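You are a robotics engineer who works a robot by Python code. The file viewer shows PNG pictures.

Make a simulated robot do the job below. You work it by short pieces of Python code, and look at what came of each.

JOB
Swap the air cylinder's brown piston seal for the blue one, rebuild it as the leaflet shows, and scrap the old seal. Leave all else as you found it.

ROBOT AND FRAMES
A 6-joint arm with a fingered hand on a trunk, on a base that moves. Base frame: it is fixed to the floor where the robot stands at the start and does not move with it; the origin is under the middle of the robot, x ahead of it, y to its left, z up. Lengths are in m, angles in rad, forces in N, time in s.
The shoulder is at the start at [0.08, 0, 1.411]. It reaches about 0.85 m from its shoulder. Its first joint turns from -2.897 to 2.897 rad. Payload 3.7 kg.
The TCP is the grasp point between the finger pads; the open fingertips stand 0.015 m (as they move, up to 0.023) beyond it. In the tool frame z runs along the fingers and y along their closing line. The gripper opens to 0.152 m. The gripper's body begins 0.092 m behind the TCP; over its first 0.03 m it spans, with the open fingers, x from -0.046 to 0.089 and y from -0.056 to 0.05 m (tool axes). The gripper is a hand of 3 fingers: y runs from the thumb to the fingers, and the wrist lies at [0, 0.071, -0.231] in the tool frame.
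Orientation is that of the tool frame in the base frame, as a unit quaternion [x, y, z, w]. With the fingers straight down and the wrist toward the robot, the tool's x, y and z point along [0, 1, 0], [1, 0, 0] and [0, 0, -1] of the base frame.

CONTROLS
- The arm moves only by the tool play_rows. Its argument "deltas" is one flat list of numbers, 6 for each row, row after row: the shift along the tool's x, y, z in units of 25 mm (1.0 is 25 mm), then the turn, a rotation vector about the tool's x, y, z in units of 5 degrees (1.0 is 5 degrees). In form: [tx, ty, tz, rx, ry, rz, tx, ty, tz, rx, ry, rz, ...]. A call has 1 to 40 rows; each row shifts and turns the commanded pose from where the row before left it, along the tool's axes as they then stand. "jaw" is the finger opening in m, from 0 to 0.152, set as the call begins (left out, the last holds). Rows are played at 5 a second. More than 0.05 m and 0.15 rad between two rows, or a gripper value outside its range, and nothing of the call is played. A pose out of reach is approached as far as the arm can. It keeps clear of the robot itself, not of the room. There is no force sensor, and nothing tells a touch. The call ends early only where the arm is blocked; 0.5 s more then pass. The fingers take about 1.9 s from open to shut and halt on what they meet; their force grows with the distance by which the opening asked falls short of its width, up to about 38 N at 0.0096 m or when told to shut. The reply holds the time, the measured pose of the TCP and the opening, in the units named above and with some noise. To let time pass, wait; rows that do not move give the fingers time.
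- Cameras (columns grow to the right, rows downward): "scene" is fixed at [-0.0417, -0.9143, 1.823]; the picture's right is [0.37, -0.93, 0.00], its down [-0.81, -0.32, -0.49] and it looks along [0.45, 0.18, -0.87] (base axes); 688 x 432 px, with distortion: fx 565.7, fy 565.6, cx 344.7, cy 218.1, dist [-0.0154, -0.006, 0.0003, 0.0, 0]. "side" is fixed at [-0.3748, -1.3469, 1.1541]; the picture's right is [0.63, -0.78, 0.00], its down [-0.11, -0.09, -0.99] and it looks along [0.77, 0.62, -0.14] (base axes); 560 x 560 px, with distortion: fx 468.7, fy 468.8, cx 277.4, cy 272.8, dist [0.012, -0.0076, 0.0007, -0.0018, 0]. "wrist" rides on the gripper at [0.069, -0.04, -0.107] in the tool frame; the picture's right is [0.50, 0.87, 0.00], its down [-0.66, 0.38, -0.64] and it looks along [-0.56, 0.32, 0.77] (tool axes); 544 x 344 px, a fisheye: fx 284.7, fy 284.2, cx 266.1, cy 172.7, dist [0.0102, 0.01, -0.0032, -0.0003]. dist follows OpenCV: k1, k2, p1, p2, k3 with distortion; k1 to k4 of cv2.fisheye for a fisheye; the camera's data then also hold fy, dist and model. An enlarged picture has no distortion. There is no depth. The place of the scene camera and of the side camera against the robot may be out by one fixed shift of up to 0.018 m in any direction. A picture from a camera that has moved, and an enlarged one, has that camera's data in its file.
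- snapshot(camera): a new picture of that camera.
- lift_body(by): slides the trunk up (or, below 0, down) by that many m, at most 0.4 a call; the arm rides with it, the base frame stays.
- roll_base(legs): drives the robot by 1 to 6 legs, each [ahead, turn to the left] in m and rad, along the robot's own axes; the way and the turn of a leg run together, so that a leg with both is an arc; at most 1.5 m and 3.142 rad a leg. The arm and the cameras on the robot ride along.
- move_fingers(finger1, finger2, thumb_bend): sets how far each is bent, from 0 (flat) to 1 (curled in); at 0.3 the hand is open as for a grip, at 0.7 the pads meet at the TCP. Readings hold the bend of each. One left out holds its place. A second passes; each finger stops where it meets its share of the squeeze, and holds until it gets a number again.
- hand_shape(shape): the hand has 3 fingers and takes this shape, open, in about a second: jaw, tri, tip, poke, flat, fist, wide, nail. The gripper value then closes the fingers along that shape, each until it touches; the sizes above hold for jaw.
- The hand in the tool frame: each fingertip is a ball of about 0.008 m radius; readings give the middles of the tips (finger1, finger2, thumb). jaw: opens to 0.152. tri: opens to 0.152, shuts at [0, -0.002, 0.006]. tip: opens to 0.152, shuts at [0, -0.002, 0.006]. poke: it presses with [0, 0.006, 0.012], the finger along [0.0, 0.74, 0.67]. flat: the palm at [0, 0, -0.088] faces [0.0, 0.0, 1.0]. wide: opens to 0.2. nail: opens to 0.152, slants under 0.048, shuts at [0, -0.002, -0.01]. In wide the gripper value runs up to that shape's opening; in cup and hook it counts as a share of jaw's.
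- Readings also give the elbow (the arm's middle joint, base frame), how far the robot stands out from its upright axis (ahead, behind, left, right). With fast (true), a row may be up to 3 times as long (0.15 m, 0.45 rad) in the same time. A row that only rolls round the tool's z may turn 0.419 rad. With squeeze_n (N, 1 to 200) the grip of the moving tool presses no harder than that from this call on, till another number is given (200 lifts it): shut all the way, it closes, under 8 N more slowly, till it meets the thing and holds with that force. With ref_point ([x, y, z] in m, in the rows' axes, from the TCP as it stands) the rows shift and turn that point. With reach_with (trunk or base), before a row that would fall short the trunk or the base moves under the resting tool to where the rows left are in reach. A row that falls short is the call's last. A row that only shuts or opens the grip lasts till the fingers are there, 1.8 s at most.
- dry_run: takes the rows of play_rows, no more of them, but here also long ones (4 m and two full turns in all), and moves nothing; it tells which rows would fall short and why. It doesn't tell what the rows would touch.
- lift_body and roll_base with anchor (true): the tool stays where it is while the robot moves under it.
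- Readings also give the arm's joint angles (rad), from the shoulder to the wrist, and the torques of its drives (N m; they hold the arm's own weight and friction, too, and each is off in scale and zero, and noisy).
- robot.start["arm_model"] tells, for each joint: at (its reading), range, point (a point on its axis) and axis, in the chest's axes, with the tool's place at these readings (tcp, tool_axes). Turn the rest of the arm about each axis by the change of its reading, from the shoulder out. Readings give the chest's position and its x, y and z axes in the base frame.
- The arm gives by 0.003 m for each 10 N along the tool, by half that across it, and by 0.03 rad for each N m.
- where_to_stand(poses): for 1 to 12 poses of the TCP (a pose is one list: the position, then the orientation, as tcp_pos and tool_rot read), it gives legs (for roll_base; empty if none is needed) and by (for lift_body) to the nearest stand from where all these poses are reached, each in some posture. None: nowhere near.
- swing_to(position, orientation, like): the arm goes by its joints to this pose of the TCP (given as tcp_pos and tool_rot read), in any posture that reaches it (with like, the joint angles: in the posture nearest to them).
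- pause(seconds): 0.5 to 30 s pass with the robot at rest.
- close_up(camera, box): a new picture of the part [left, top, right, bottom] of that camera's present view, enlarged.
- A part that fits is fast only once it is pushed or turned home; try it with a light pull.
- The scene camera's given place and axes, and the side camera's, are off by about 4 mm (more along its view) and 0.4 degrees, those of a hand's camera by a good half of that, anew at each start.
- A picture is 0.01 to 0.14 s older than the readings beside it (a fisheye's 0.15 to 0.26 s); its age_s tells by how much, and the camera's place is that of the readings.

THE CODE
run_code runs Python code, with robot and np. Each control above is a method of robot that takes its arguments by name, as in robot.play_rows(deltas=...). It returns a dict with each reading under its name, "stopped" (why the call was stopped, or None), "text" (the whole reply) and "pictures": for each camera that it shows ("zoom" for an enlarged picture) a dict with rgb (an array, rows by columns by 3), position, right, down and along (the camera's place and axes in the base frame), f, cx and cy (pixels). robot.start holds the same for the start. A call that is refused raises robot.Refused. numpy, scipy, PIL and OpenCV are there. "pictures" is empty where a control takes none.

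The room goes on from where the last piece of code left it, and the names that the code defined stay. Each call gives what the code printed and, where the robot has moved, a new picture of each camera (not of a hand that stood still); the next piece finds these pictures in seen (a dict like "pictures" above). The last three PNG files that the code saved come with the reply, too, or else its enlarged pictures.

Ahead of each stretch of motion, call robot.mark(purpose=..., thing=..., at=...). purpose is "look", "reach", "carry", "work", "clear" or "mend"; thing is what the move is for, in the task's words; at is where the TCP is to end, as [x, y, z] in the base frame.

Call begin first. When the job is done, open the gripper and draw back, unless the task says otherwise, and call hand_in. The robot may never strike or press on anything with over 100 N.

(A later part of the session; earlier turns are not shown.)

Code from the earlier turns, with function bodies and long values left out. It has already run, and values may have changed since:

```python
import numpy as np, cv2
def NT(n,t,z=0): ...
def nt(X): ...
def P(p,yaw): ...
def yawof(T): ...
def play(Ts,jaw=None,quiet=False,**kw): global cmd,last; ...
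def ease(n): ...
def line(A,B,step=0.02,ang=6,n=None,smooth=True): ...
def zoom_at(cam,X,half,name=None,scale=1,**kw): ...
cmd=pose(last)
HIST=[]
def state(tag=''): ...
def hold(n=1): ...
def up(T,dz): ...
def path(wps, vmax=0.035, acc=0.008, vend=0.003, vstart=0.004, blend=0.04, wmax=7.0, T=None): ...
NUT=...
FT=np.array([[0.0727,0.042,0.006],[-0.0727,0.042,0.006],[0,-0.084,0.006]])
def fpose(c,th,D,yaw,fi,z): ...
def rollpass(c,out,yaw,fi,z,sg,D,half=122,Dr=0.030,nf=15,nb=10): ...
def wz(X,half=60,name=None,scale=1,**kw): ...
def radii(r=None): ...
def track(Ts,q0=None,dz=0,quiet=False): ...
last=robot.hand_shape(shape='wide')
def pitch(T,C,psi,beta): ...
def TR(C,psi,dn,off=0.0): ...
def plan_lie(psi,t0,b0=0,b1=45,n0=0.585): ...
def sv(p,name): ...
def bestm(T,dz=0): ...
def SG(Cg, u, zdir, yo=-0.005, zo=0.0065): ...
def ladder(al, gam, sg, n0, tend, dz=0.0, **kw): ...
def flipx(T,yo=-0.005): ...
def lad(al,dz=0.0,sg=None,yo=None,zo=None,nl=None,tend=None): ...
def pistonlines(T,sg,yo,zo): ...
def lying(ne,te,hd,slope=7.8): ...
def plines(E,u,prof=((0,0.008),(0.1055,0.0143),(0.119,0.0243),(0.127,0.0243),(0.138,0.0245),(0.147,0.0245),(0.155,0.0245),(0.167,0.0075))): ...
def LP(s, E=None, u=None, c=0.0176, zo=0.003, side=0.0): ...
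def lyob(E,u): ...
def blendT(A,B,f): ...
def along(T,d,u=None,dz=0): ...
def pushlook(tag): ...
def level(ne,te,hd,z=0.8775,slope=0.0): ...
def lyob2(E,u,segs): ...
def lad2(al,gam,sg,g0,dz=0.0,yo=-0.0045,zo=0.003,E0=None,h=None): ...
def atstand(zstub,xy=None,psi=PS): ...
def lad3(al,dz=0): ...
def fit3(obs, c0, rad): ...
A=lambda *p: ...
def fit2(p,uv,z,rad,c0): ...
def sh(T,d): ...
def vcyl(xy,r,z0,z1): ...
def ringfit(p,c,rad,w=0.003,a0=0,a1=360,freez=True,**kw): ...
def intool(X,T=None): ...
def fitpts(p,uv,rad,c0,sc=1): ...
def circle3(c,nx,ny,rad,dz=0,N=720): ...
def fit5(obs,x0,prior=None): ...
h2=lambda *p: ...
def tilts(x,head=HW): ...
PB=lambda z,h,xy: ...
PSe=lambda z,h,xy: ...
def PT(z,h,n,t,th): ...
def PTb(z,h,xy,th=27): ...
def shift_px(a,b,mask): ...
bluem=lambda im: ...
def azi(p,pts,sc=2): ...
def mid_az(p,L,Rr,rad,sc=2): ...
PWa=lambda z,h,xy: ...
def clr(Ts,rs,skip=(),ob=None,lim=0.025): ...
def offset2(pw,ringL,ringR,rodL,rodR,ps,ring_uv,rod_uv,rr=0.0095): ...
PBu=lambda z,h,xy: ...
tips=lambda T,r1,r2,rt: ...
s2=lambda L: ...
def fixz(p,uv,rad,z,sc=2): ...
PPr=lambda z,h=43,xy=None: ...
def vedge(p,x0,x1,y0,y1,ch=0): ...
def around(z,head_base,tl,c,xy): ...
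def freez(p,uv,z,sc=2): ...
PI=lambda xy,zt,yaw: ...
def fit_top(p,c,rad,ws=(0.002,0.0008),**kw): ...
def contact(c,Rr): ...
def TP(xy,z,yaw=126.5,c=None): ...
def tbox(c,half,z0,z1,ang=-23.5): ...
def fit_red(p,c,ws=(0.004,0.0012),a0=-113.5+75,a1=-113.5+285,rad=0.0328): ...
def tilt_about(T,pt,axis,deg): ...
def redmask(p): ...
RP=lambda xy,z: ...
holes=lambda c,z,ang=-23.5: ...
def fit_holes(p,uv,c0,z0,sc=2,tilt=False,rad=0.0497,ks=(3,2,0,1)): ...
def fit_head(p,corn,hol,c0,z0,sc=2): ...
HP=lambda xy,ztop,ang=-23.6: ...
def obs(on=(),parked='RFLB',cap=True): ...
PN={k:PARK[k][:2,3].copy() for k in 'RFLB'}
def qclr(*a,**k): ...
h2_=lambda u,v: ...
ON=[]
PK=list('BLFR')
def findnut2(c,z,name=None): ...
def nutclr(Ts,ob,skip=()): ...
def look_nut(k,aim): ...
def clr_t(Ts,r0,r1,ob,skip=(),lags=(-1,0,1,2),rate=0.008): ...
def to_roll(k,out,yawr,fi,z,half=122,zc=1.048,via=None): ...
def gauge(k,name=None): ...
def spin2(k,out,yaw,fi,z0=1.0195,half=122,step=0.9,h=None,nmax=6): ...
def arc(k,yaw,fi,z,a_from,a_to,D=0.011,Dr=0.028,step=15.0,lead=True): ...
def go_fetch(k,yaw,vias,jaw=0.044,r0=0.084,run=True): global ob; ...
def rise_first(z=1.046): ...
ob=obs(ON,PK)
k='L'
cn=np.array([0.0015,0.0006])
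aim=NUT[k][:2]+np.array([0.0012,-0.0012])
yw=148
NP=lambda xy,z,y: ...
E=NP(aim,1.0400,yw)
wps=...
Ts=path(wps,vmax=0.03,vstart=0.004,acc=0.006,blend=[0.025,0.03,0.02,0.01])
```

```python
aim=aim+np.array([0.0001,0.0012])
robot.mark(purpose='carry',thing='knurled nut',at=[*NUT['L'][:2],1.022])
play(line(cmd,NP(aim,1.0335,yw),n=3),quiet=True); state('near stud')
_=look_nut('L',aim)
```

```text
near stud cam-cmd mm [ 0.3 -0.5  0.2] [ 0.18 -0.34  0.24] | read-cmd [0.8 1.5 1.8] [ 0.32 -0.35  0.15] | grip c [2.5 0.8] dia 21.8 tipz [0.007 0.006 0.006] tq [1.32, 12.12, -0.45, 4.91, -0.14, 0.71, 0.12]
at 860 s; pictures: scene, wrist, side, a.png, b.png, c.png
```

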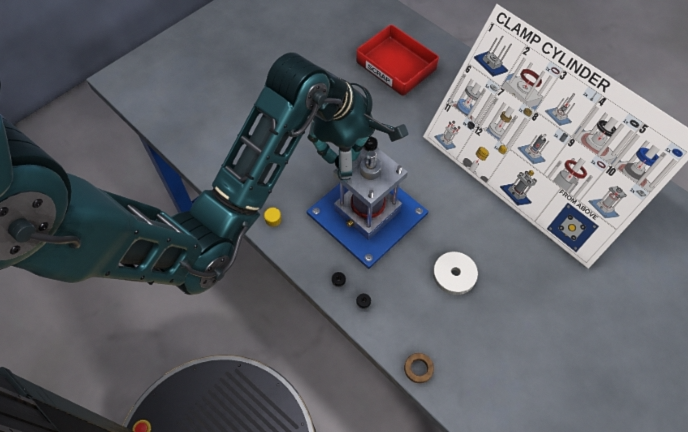

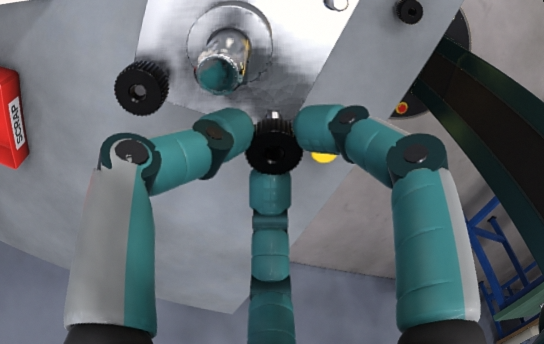

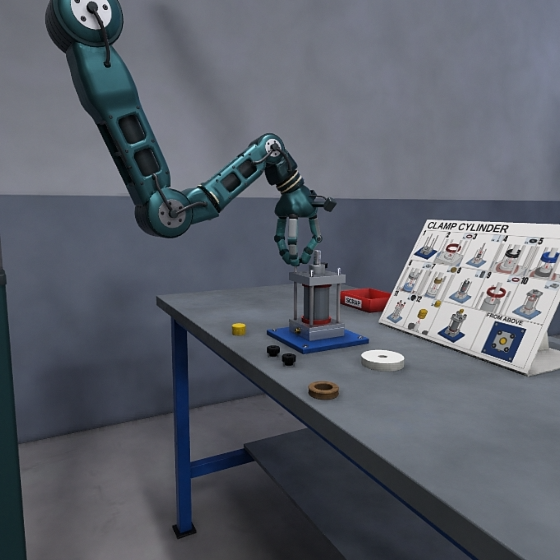

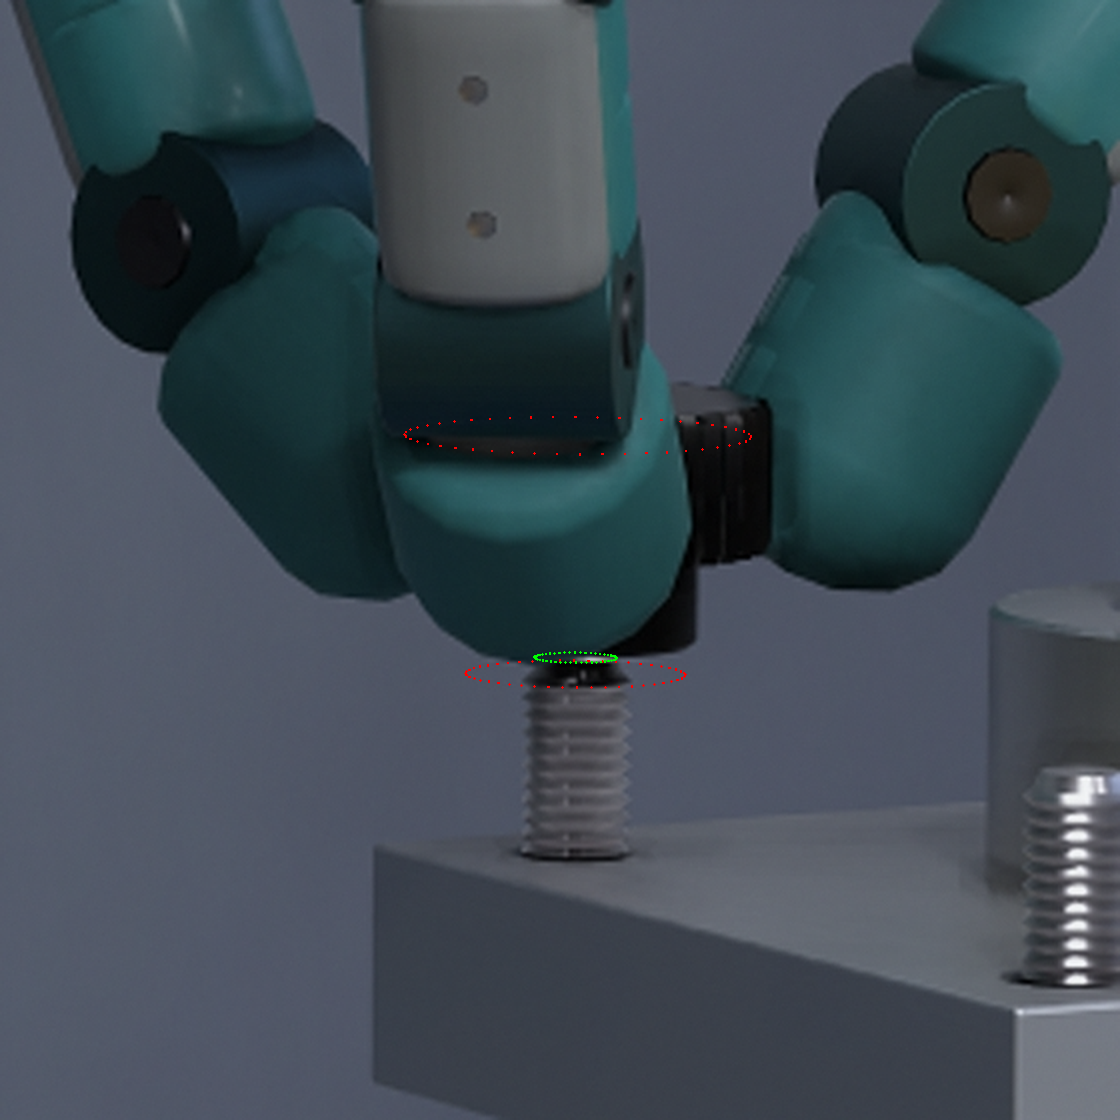

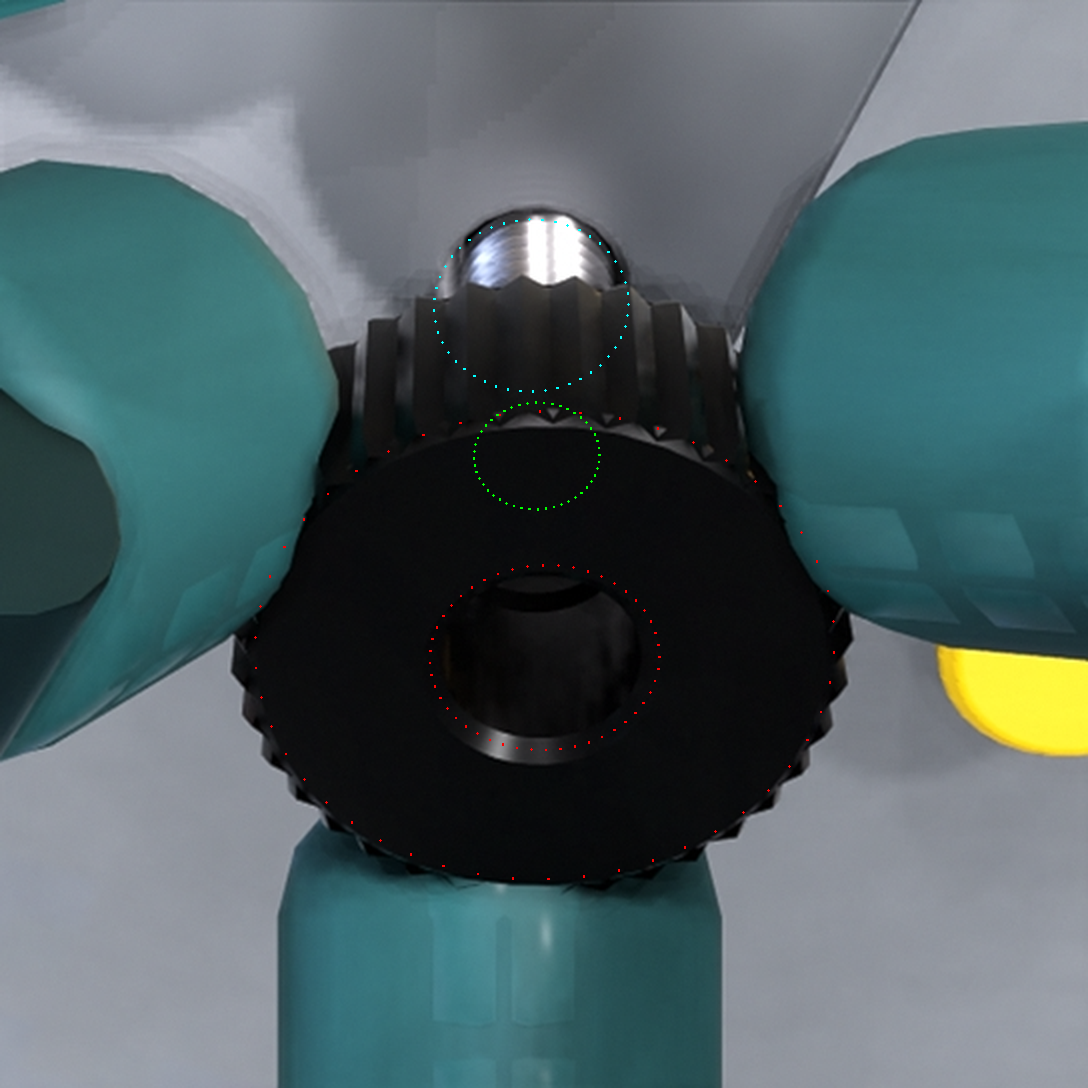

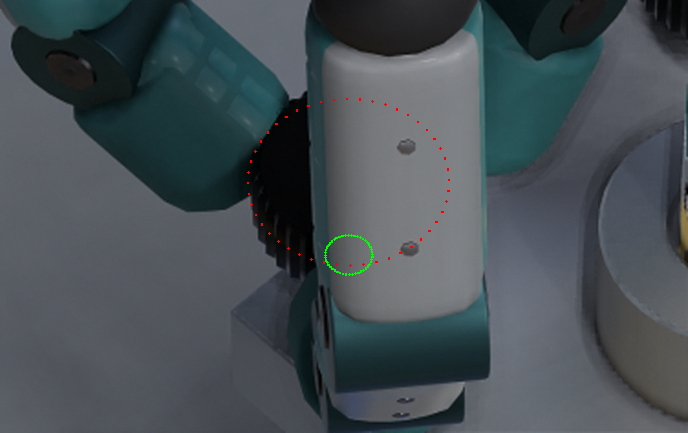

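```python
aim=aim+np.array([-0.0003,0.0004])
play(line(cmd,NP(aim,1.0220,yw),n=5),quiet=True); state('on stud'); print(gauge('L','d.png'))
pd=zoom_at('side',[*NUT['L'][:2],1.018],16,'a.png',circ=[([*NUT['L'][:2],1.0221+0.00375],0.0126),([*NUT['L'][:2],1.0046+0.00375],0.008)])
pw=wz([*aim,1.022],50,'b.png')
```

```text
on stud cam-cmd mm [-0.6  0.9  0.2] [ 0.24 -0.41  0.2 ] | read-cmd [-0.   0.2  0.5] [ 0.38 -0.45  0.15] | grip c [1.4 0.3] dia 20.5 tipz [0.006 0.006 0.006] tq [1.51, 10.82, 0.01, 4.41, -0.48, 0.25, -0.18]
3.8
at 862 s; pictures: scene, wrist, side, d.png, a.png, b.png
```

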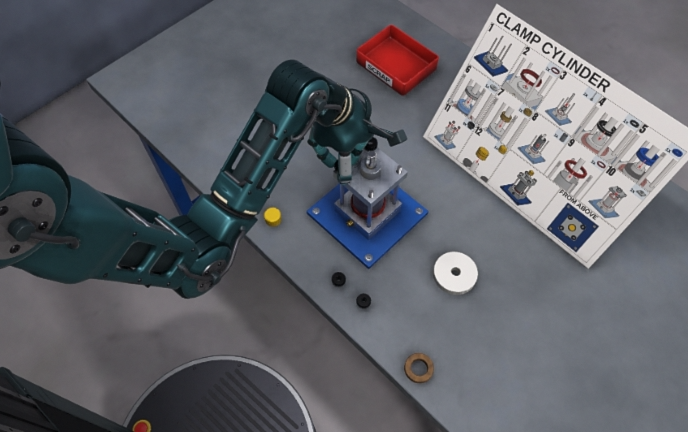

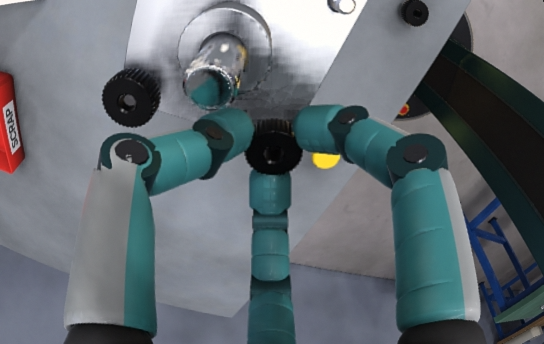

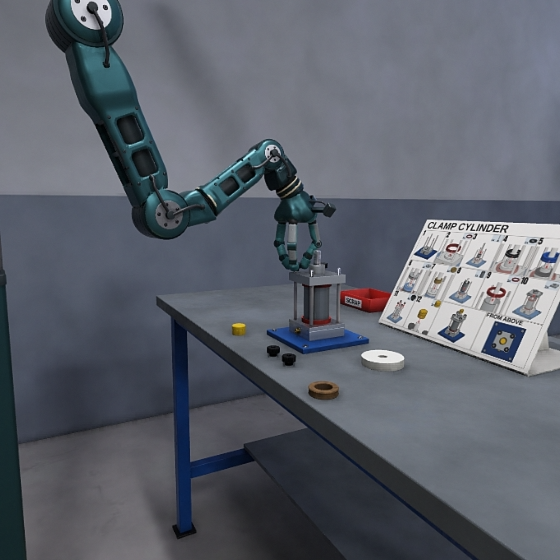

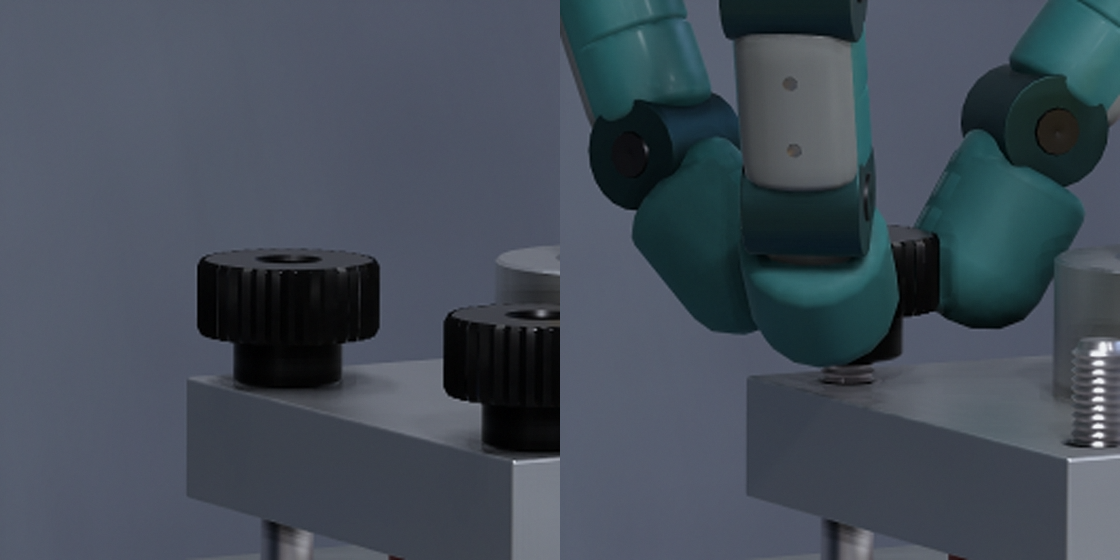

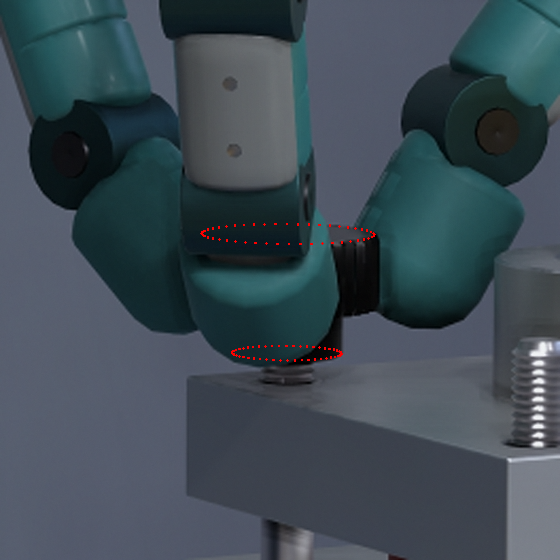

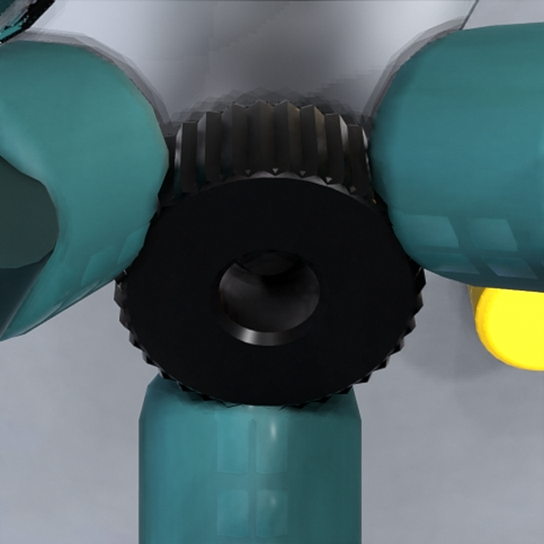

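```python
robot.mark(purpose='work',thing='knurled nut',at=[*NUT['L'][:2],1.0215])
Ts=[NP(aim,1.0220-0.0005*s,yw+s*(139-yw)) for s in ease(3)]
play(Ts,quiet=True); state('started'); print(gauge('L','d.png'),radii())
ON.append('L'); ob=obs(ON,PK)
Ts=to_roll('L',101.5,134,1,1.0215,115)
print(len(Ts),track(Ts)); print(clr_t(Ts,0.0185,0.084,ob,skip=('nutL','studL')))
for jw in (0.036,0.04): print(jw,clr_t(Ts[:6],0.0185,jw/2+0.008,ob,skip=('nutL','studL')))
for T in Ts: print(np.round(T[:3,3],4),round(yawof(T),1))
```

```text
started cam-cmd mm [-0.   0.4  0.7] [ 0.02 -0.46  0.08] | read-cmd [-0.1  0.5  0.7] [ 0.09 -0.46  0.03] | grip c [1.7 0.2] dia 20.2 tipz [0.006 0.006 0.006] tq [0.58, 9.29, -0.22, 3.44, -0.27, -0.63, -0.03]
3.76 [0.02  0.017 0.018]
rows 13 min margin 0.05 @10 max jump 0.05 min |q6| 1.48 end q [ 0.226  0.254  0.     1.912 -0.154 -1.483 -2.942]
13 0.05078386632868881
(np.float64(-0.009967817926289962), ('rod', 4, 'ft.2', 2, np.float64(0.042)))
0.036 (np.float64(-0.012657035815104287), ('rod', 4, 'ft.2', -1, np.float64(0.026)))
0.04 (np.float64(-0.01457837837837829), ('rod', 4, 'ft.2', -1, np.float64(0.028)))
[ 0.467 -0.72   1.022] 139.0
[ 0.467 -0.72   1.03 ] 139.0
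[ 0.466 -0.721  1.041] 139.0
[ 0.463 -0.727  1.048] 138.7
[ 0.456 -0.742  1.048] 137.9
[ 0.448 -0.758  1.048] 137.1
[ 0.44  -0.774  1.048] 136.3
[ 0.432 -0.79   1.048] 135.4
[ 0.425 -0.806  1.048] 134.6
[ 0.42  -0.816  1.045] 134.1
[ 0.418 -0.819  1.038] 134.0
[ 0.418 -0.819  1.028] 134.0
[ 0.418 -0.819  1.022] 134.0
at 864 s; pictures: scene, wrist, side, d.png
```

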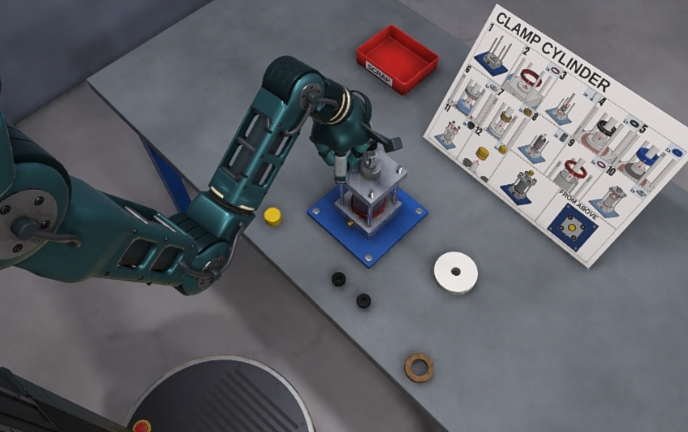

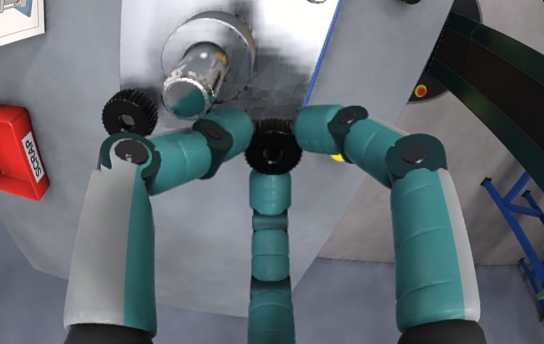

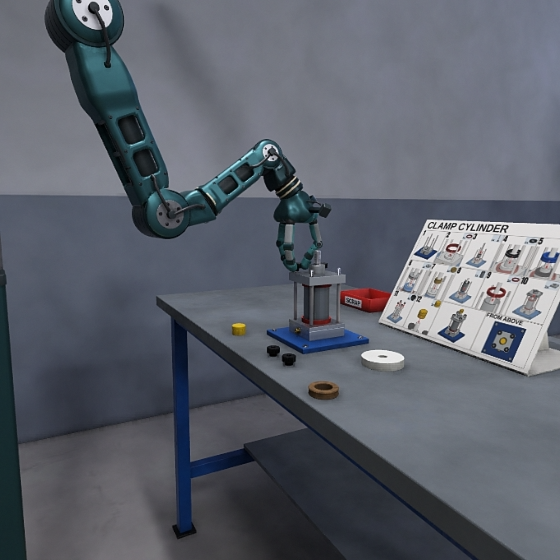

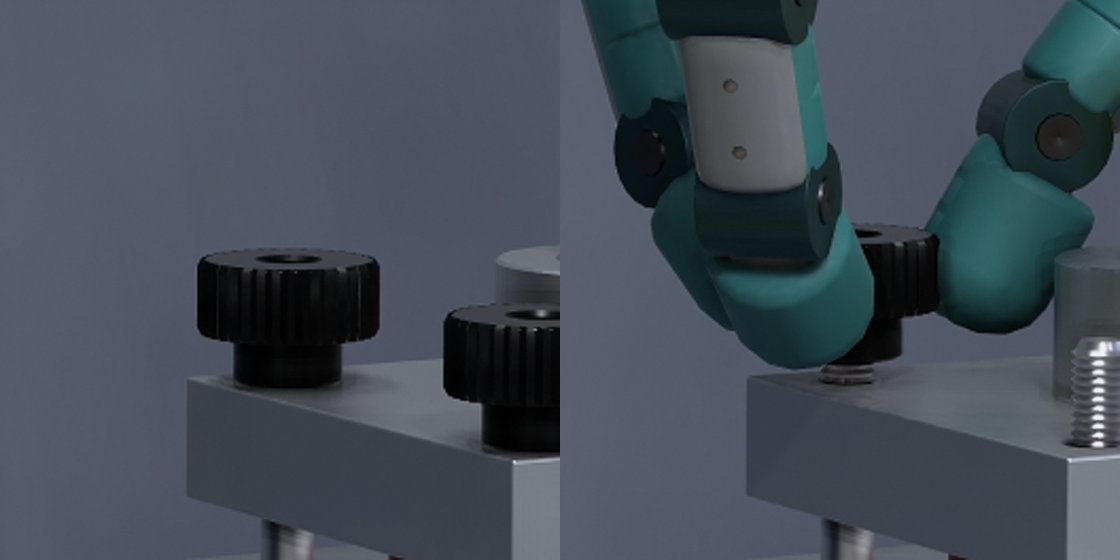

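```python
for zc in (1.068,1.074):
    Ts=to_roll('L',101.5,134,1,1.0215,115,zc=zc)
    print(zc,len(Ts),track(Ts,quiet=True),clr_t(Ts,0.0185,0.084,ob,skip=('nutL','studL')),clr_t(Ts,0.0185,0.084,ob,skip=('nutL','studL','boss')))
    print(clr_t(Ts[:6],0.0185,0.026,ob,skip=('nutL','studL')))
print(clr([cmd],(0.0185,)*3,ob=ob,skip=('nutL','studL')))
print(FT)
```

```text
1.068 17 0.03961705571068741 (np.float64(-0.0012279539601496425), ('boss', 0, 'ft.2', -1, np.float64(0.034))) (np.float64(0.0010756756756757982), ('headp', 0, 'ft.2', 0, np.float64(0.026)))
(np.float64(2.0252796281842664e-05), ('boss', 0, 'ft.2', -1, np.float64(0.026)))
1.074 18 0.035891030890402575 (np.float64(-0.0012279539601496425), ('boss', 0, 'ft.2', -1, np.float64(0.034))) (np.float64(0.0010756756756757982), ('headp', 0, 'ft.2', 0, np.float64(0.026)))
(np.float64(2.0252796281842664e-05), ('boss', 0, 'ft.2', -1, np.float64(0.026)))
headp 1.2@0(ft.2)  boss 2.3@0(ft.2)  rod 5.5@0(ft.1)  nutB 14.9@0(ft.1)  studB 24.9@0(ft.1)
0.0012189655172414396
[[ 0.073  0.042  0.006]
 [-0.073  0.042  0.006]
 [ 0.    -0.084  0.006]]
at 864 s; pictures: none, as the robot has not moved
```

```python
S_=fpose(NUT['L'],101.5+115,0.028,134,1,1.0215)
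robot.mark(purpose='reach',thing='knurled nut',at=list(S_[:3,3]))
a=cmd.copy(); a[2,3]=1.046
play(hold(1)+path([a],vmax=0.014,vstart=0.005,vend=0.012),jaw=0.032,squeeze_n=200,quiet=True); print(radii(),last['time_s'])
a=cmd.copy(); a[2,3]=1.072; b=S_.copy(); b[2,3]=1.072
Ts=path([(a,0.015),(b,0.022),(S_,0.014)],vmax=0.022,vstart=0.008,blend=[0.012,0.02])
m=track(Ts); c=clr_t(Ts,0.024,0.084,ob,skip=('headp',)); print(c)
assert m>0.03 and c[0]>0.002
play(Ts,jaw=0.152,quiet=True); state('straddle'); print(radii(),gauge('L','d.png'))
```

```text
[0.025 0.024 0.024] 865.7
rows 12 min margin 0.04 @7 max jump 0.06 min |q6| 1.48 end q [ 0.226  0.255  0.     1.91  -0.154 -1.483 -2.942]
(np.float64(0.002021097516515198), ('rod', 2, 'ft.2', 1, np.float64(0.04)))
straddle cam-cmd mm [-0.7  1.7 -0.3] [ 0.32 -0.25  0.25] | read-cmd [-0.1 -0.7  1.6] [ 0.38 -0.34  0.31] | grip c [-0.3 -0.2] dia 152.5 tipz [0.007 0.006 0.006] tq [0.86, 11.73, -0.12, 5.05, -0.2, 0.84, 0.17]
[0.084 0.084 0.084] 3.14
at 869 s; pictures: scene, wrist, side, d.png
```

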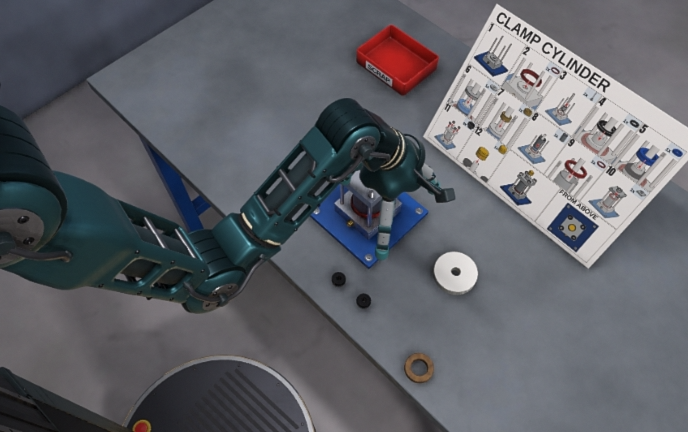

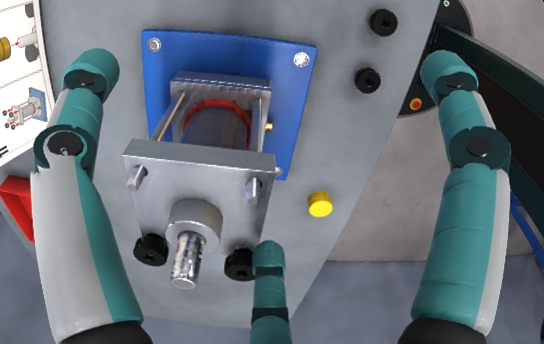

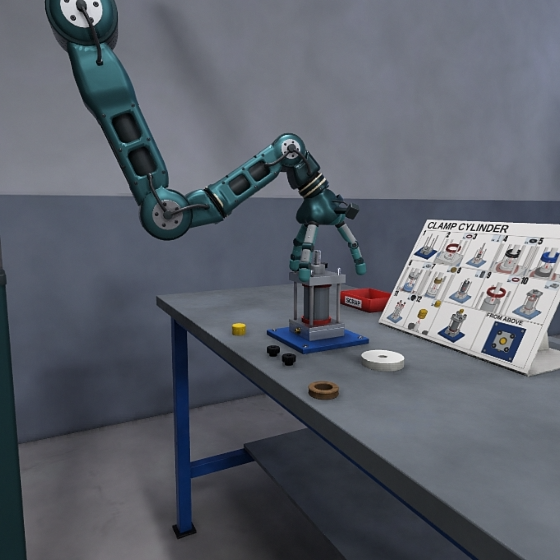

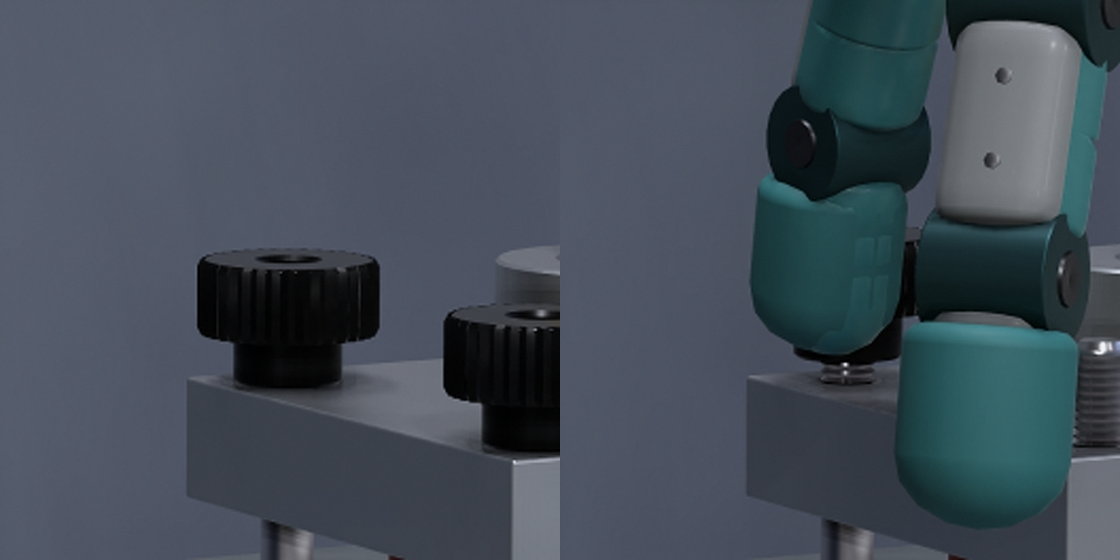

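```python
def roll_down(k,out,yaw,fi,half,h,stop=1.0,nmax=5,z0=1.0195):
    # full passes while the nut is still well above its seat; ends at the far end of the last pass
    for i in range(nmax):
        Ts=rollpass(NUT[k],out,yaw,fi,z0+max(h,0)*0.0005,-1,0.011,half=half,nf=14,nb=9)
        r=play(Ts[:18],quiet=True); x=gauge(k,'b.png'); print(r['time_s'],'rise',x)
        if np.isnan(x) or x<stop or h-x<0.2 or i==nmax-1: return x
        h=x; play(Ts[18:],quiet=True)
Ts=rollpass(NUT['L'],101.5,134,1,1.0205,-1,0.011,half=115,nf=14,nb=9)
print(track(Ts)); c=clr(Ts,(0.084,)*3,ob=ob,skip=('nutL','studL'))
robot.mark(purpose='work',thing='knurled nut',at=[*NUT['L'][:2],1.02])
hL=roll_down('L',101.5,134,1,115,3.75,stop=1.05)
```

```text
rows 27 min margin 0.06 @26 max jump 0.06 min |q6| 1.44 end q [ 0.231  0.252  0.     1.911 -0.151 -1.479 -2.946]
0.056034647809584115
headp 1.9@0(f2.2)  studR 5.3@21(ft.2)  rod 11.8@17(f2.1)  boss 12.5@17(f2.2)  nutB 20.3@17(f2.2)
872.6 rise 2.95
878.9 rise 2.21
885.2 rise 1.51
891.5 rise 0.83
at 891 s; pictures: scene, wrist, side, b.png
```

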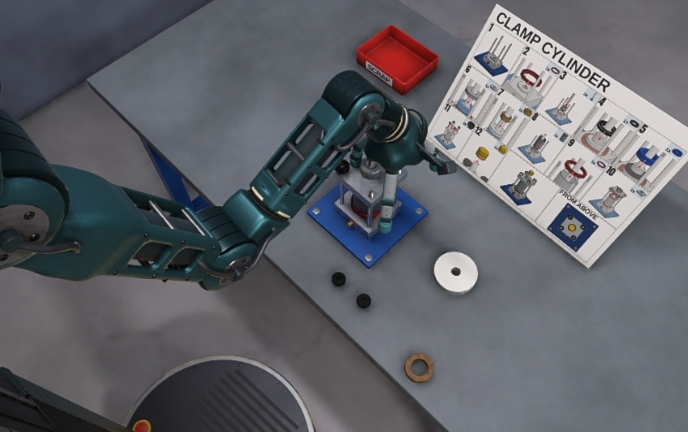

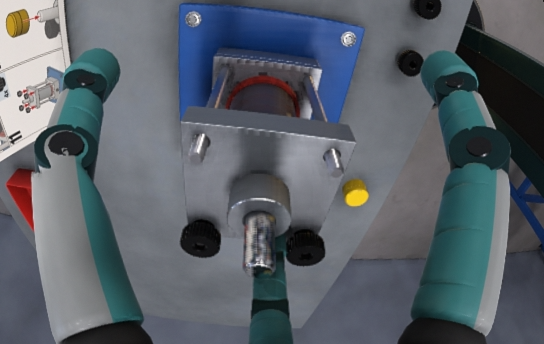

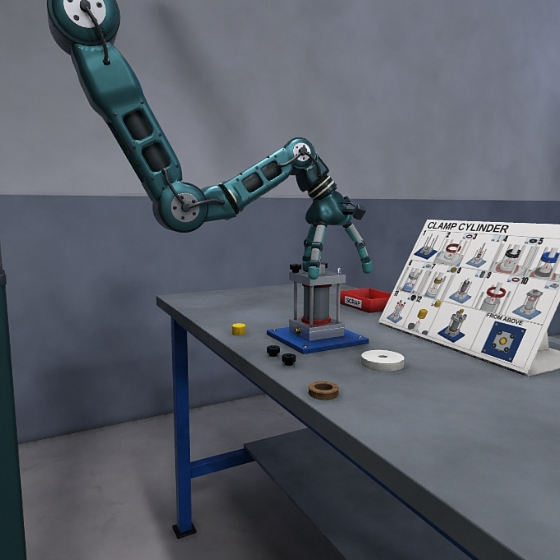

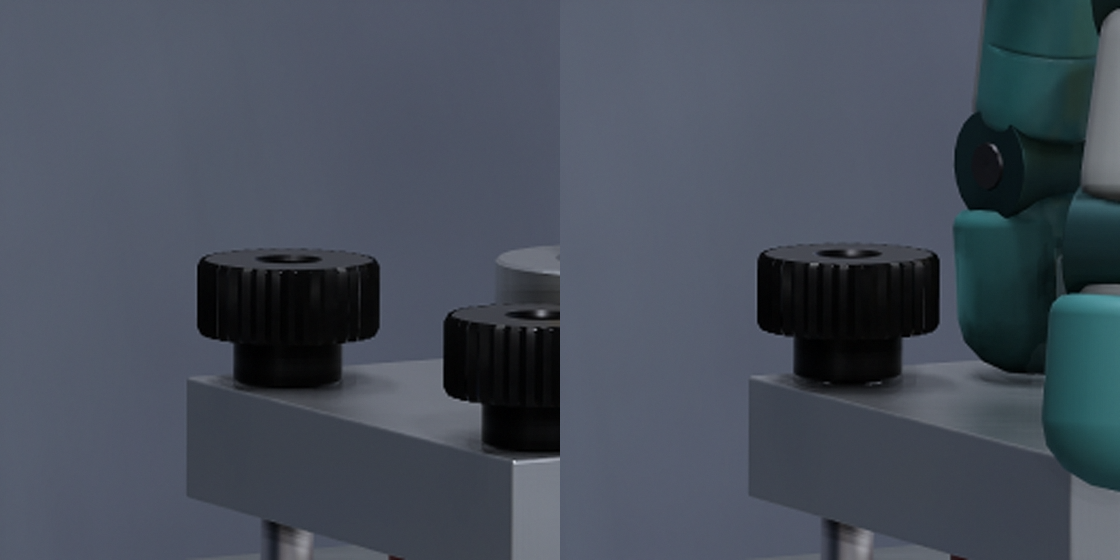

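```python
Ts=rollpass(NUT['L'],101.5,134,1,1.0195+0.0005,-1,0.011,half=115,nf=14,nb=9)
play(Ts[18:]+Ts[:18],quiet=True); print(gauge('L','b.png'),gauge('B','a.png')); state('rolled')
# plan the way to nut F
print(np.round(nt(cmd[:3,3]),3),np.round(nt([*PN['F'],0.87]),3),np.round(nt([*PN['R'],0.87]),3))
```

```text
0.13 0.03
rolled cam-cmd mm [-1.9  0.8  1.9] [ 0.29 -0.23 -0.11] | read-cmd [-1.2 -0.7  1.9] [ 0.24 -0.28 -0.06] | grip c [ 6.  -3.3] dia 145.2 tipz [0.007 0.01  0.007] tq [1.6, 13.49, -0.06, 5.0, -0.15, 0.79, 0.04]
[ 0.751 -0.553  1.02 ] [ 0.607 -0.573  0.87 ] [ 0.61  -0.635  0.87 ]
at 897 s; pictures: scene, wrist, side, b.png, a.png
```

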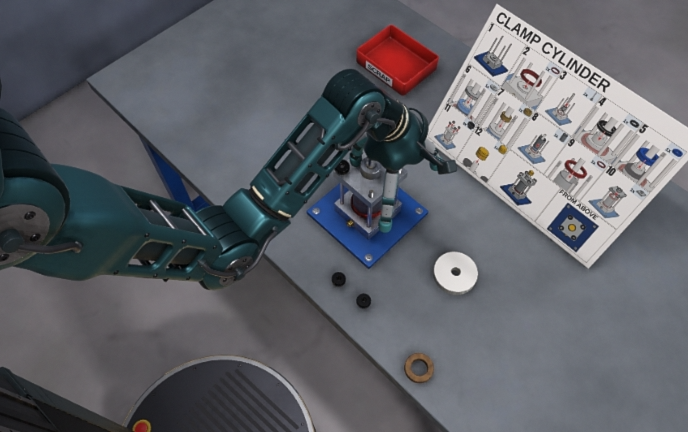

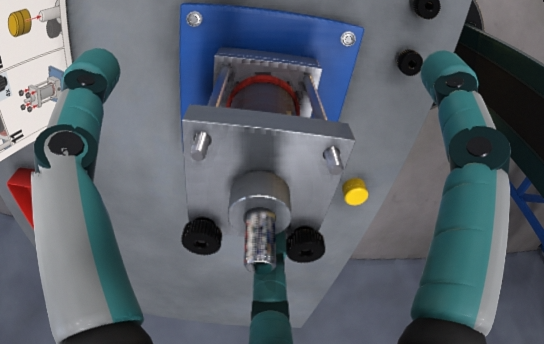

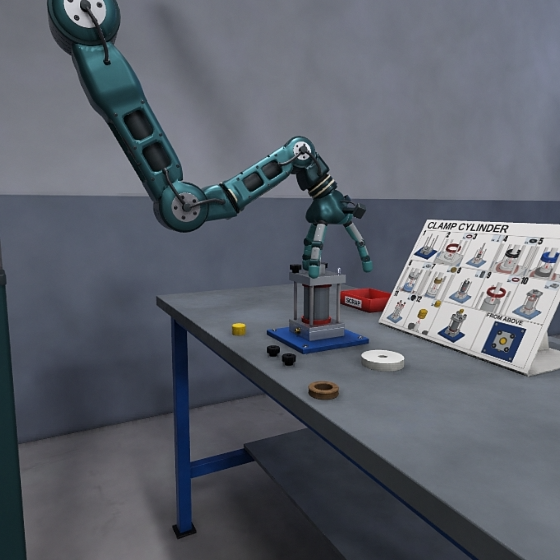

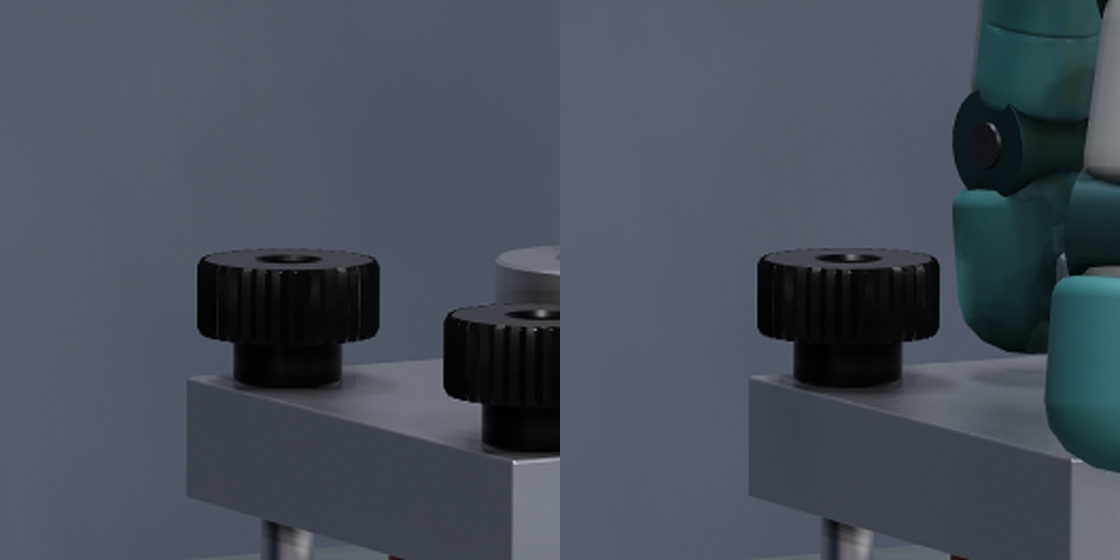

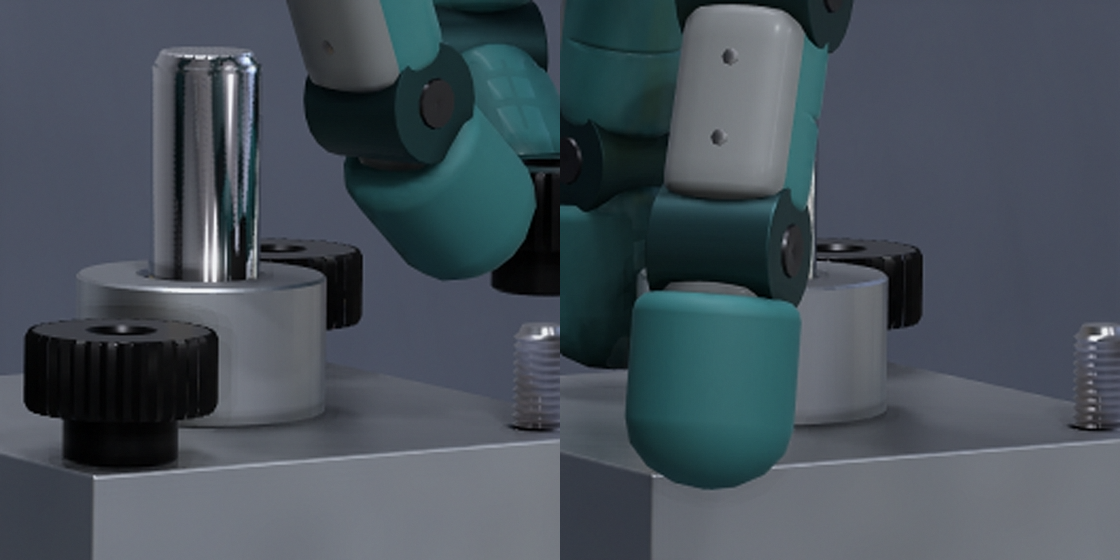

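```python
print(radii())
cmd0=cmd.copy()
for z1 in (1.046,1.06,1.068):
    cmd=cmd0.copy(); cmd[2,3]=z1
    a=cmd.copy(); a[2,3]=1.076
    Ts=go_fetch('F',92,[(a,0.016),P(NT(0.66,-0.565,1.07),112),P(NT(0.612,-0.573,0.97),96)],run=False)
cmd=cmd0.copy()
print(clr(line(cmd,up(cmd,0.05),n=10),(0.084,0.074,0.084),ob=ob))
```

```text
[0.084 0.074 0.084]
rows 16 min margin 0.12 @1 max jump 0.10 min |q6| 1.40 end q [ 0.105 -0.039  0.     1.77  -0.618 -1.401 -2.045]
(np.float64(0.0038034631696729007), ('rod', 1, 'f2.2', -1, np.float64(0.06)))
rows 15 min margin 0.11 @0 max jump 0.15 min |q6| 1.40 end q [ 0.105 -0.039  0.     1.77  -0.618 -1.401 -2.045]
(np.float64(0.009900706162525398), ('rod', 1, 'f2.2', -1, np.float64(0.06)))
rows 14 min margin 0.11 @0 max jump 0.17 min |q6| 1.40 end q [ 0.105 -0.039  0.     1.77  -0.618 -1.401 -2.045]
(np.float64(0.012038292838499366), ('pF', 13, 'f2.2', -1, np.float64(0.03)))
headp 4.6@0(f2.2)  boss 5.1@0(f2.2)  nutL 6.9@0(f2.2)  rod 9.6@0(f2.1)  studL 16.8@0(f2.2)  nutB 19.7@0(f2.2)
0.0046000000000001665
at 897 s; pictures: none, as the robot has not moved
```

```python
robot.mark(purpose='reach',thing='knurled nut',at=[*PN['F'],0.8685])
rise_first(1.058); print(radii())
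a=cmd.copy(); a[2,3]=1.076
go_fetch('F',92,[(a,0.018),P(NT(0.66,-0.565,1.07),112),P(NT(0.612,-0.573,0.97),96)])
```

```text
[0.084 0.084 0.085]
rows 15 min margin 0.11 @0 max jump 0.10 min |q6| 1.40 end q [ 0.107 -0.039  0.     1.77  -0.618 -1.4   -2.046]
(np.float64(0.009546659156384897), ('rod', 1, 'f2.2', -1, np.float64(0.06)))
above nut cam-cmd mm [-1.3 -0.6 -1.3] [-0.04 -0.3   0.06] | read-cmd [-1.4 -0.   1.4] [ 0.01 -0.46 -0.05] | grip c [-0.1 -0.1] dia 44.4 tipz [0.005 0.006 0.006] tq [0.64, 6.41, -0.52, 4.65, -0.59, 0.36, 0.16]
[0.03 0.03 0.03]
(array([ 0.33 , -0.769,  0.869]), 0.00022872753763120406, 60) [ 1.698 -1.224]
pR 8.2@0(ft.2)  plate 21.3@0(f2.1)
nut grip cam-cmd mm [-1.4  0.9 -1.7] [-0.14 -0.35  0.01] | read-cmd [-1.1  0.2  0.1] [-0.11 -0.46  0.06] | grip c [-0.3  2.7] dia 20.8 tipz [0.005 0.004 0.006] tq [1.07, 7.54, -0.14, 5.1, -0.52, 0.26, 0.09]
[0.019 0.02  0.016]
at 905 s; pictures: scene, wrist, side, a.png, b.png, c.png
```

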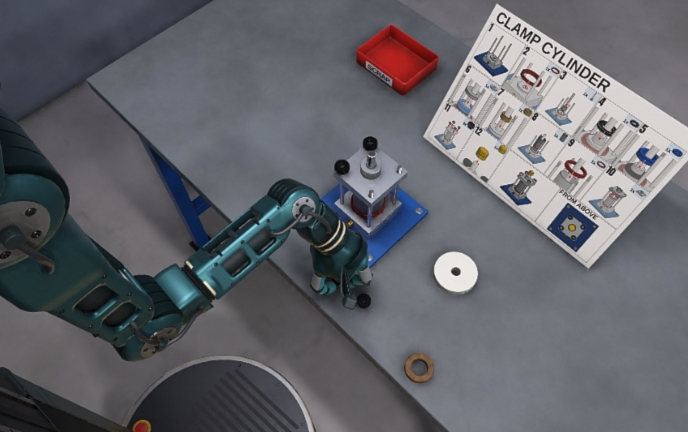

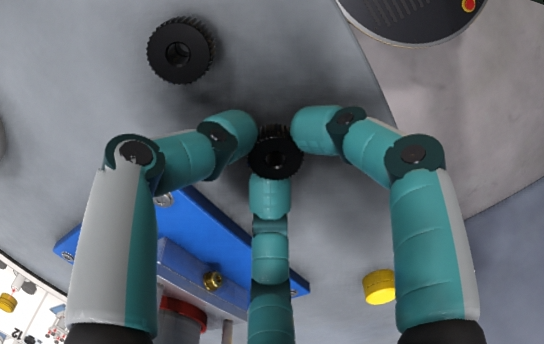

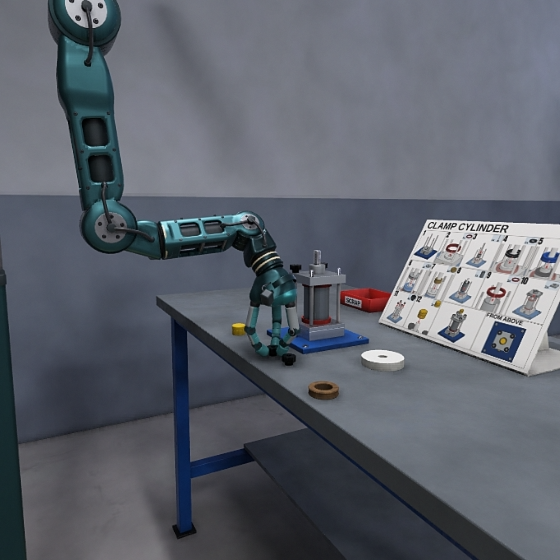

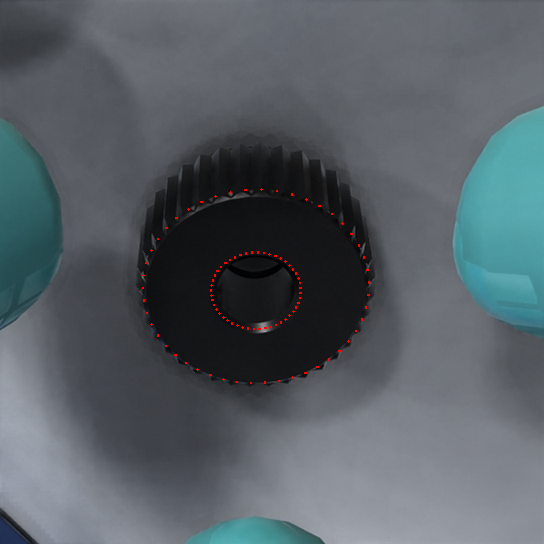

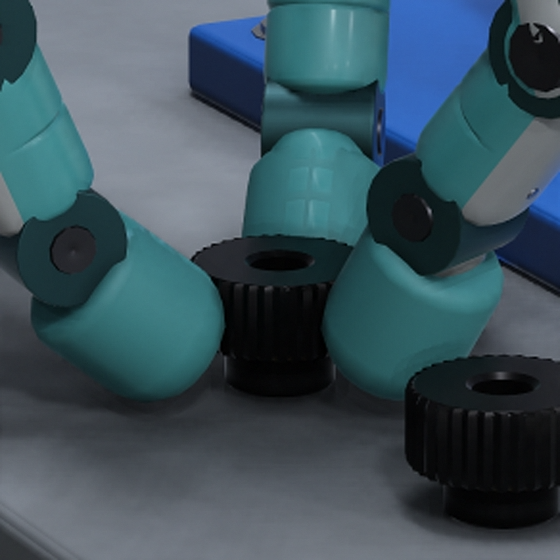

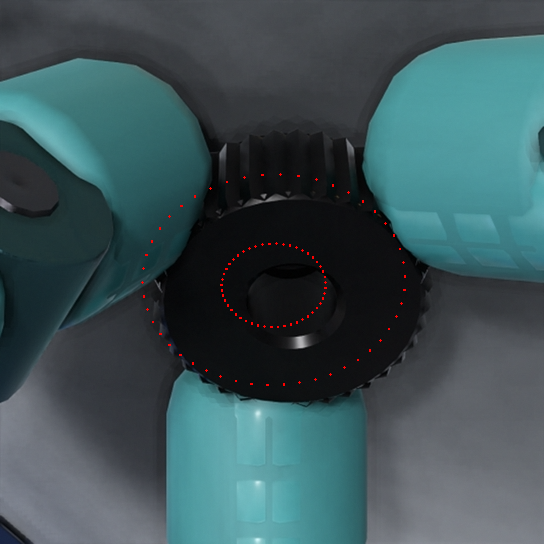

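```python
k='F'; yw=138; cn=np.array([-0.0005,0.0028]); PK.remove('F'); ob=obs(ON,PK)
aim=NUT[k][:2]+np.array([0.0010,-0.0005])
E=NP(aim,1.0385,yw)
Ts=path([(up(cmd,0.03),0.016),P(NT(0.625,-0.565,1.00),112),P(NT(0.665,-0.555,1.056),128),(up(E,0.014),0.02),(E,0.01)],vmax=0.03,vstart=0.004,blend=[0.015,0.035,0.025,0.008])
m=track(Ts); c=clr(Ts[1:],(0.019,)*3,ob=ob,skip=('table',)); print(nutclr(Ts,ob,skip=('table',)))
assert m>0.03 and c>0.002
robot.mark(purpose='carry',thing='knurled nut',at=[*NUT[k][:2],1.022])
play(Ts,quiet=True); state('over stud'); print(radii())
_=look_nut(k,aim)
```

```text
rows 14 min margin 0.06 @12 max jump 0.14 min |q6| 1.36 end q [ 0.141  0.283  0.     1.94  -0.163 -1.542 -2.939]
studF 9.8@12(f2.2)  boss 14.9@12(f2.2)  headp 18.1@12(f2.2)  rod 18.8@12(f2.1)  pR 24.1@0(ft.2)
{'headp': 13.9, 'studF': -0.2}
over stud cam-cmd mm [-2.1  0.3  0.7] [ 0.24 -0.07 -0.23] | read-cmd [-0.9  0.5  0.7] [ 0.3  -0.12 -0.2 ] | grip c [0.3 3.1] dia 21.5 tipz [0.007 0.004 0.006] tq [1.41, 12.34, -0.31, 5.26, -0.18, 0.76, 0.14]
[0.02  0.02  0.016]
at 908 s; pictures: scene, wrist, side, a.png, b.png, c.png
```

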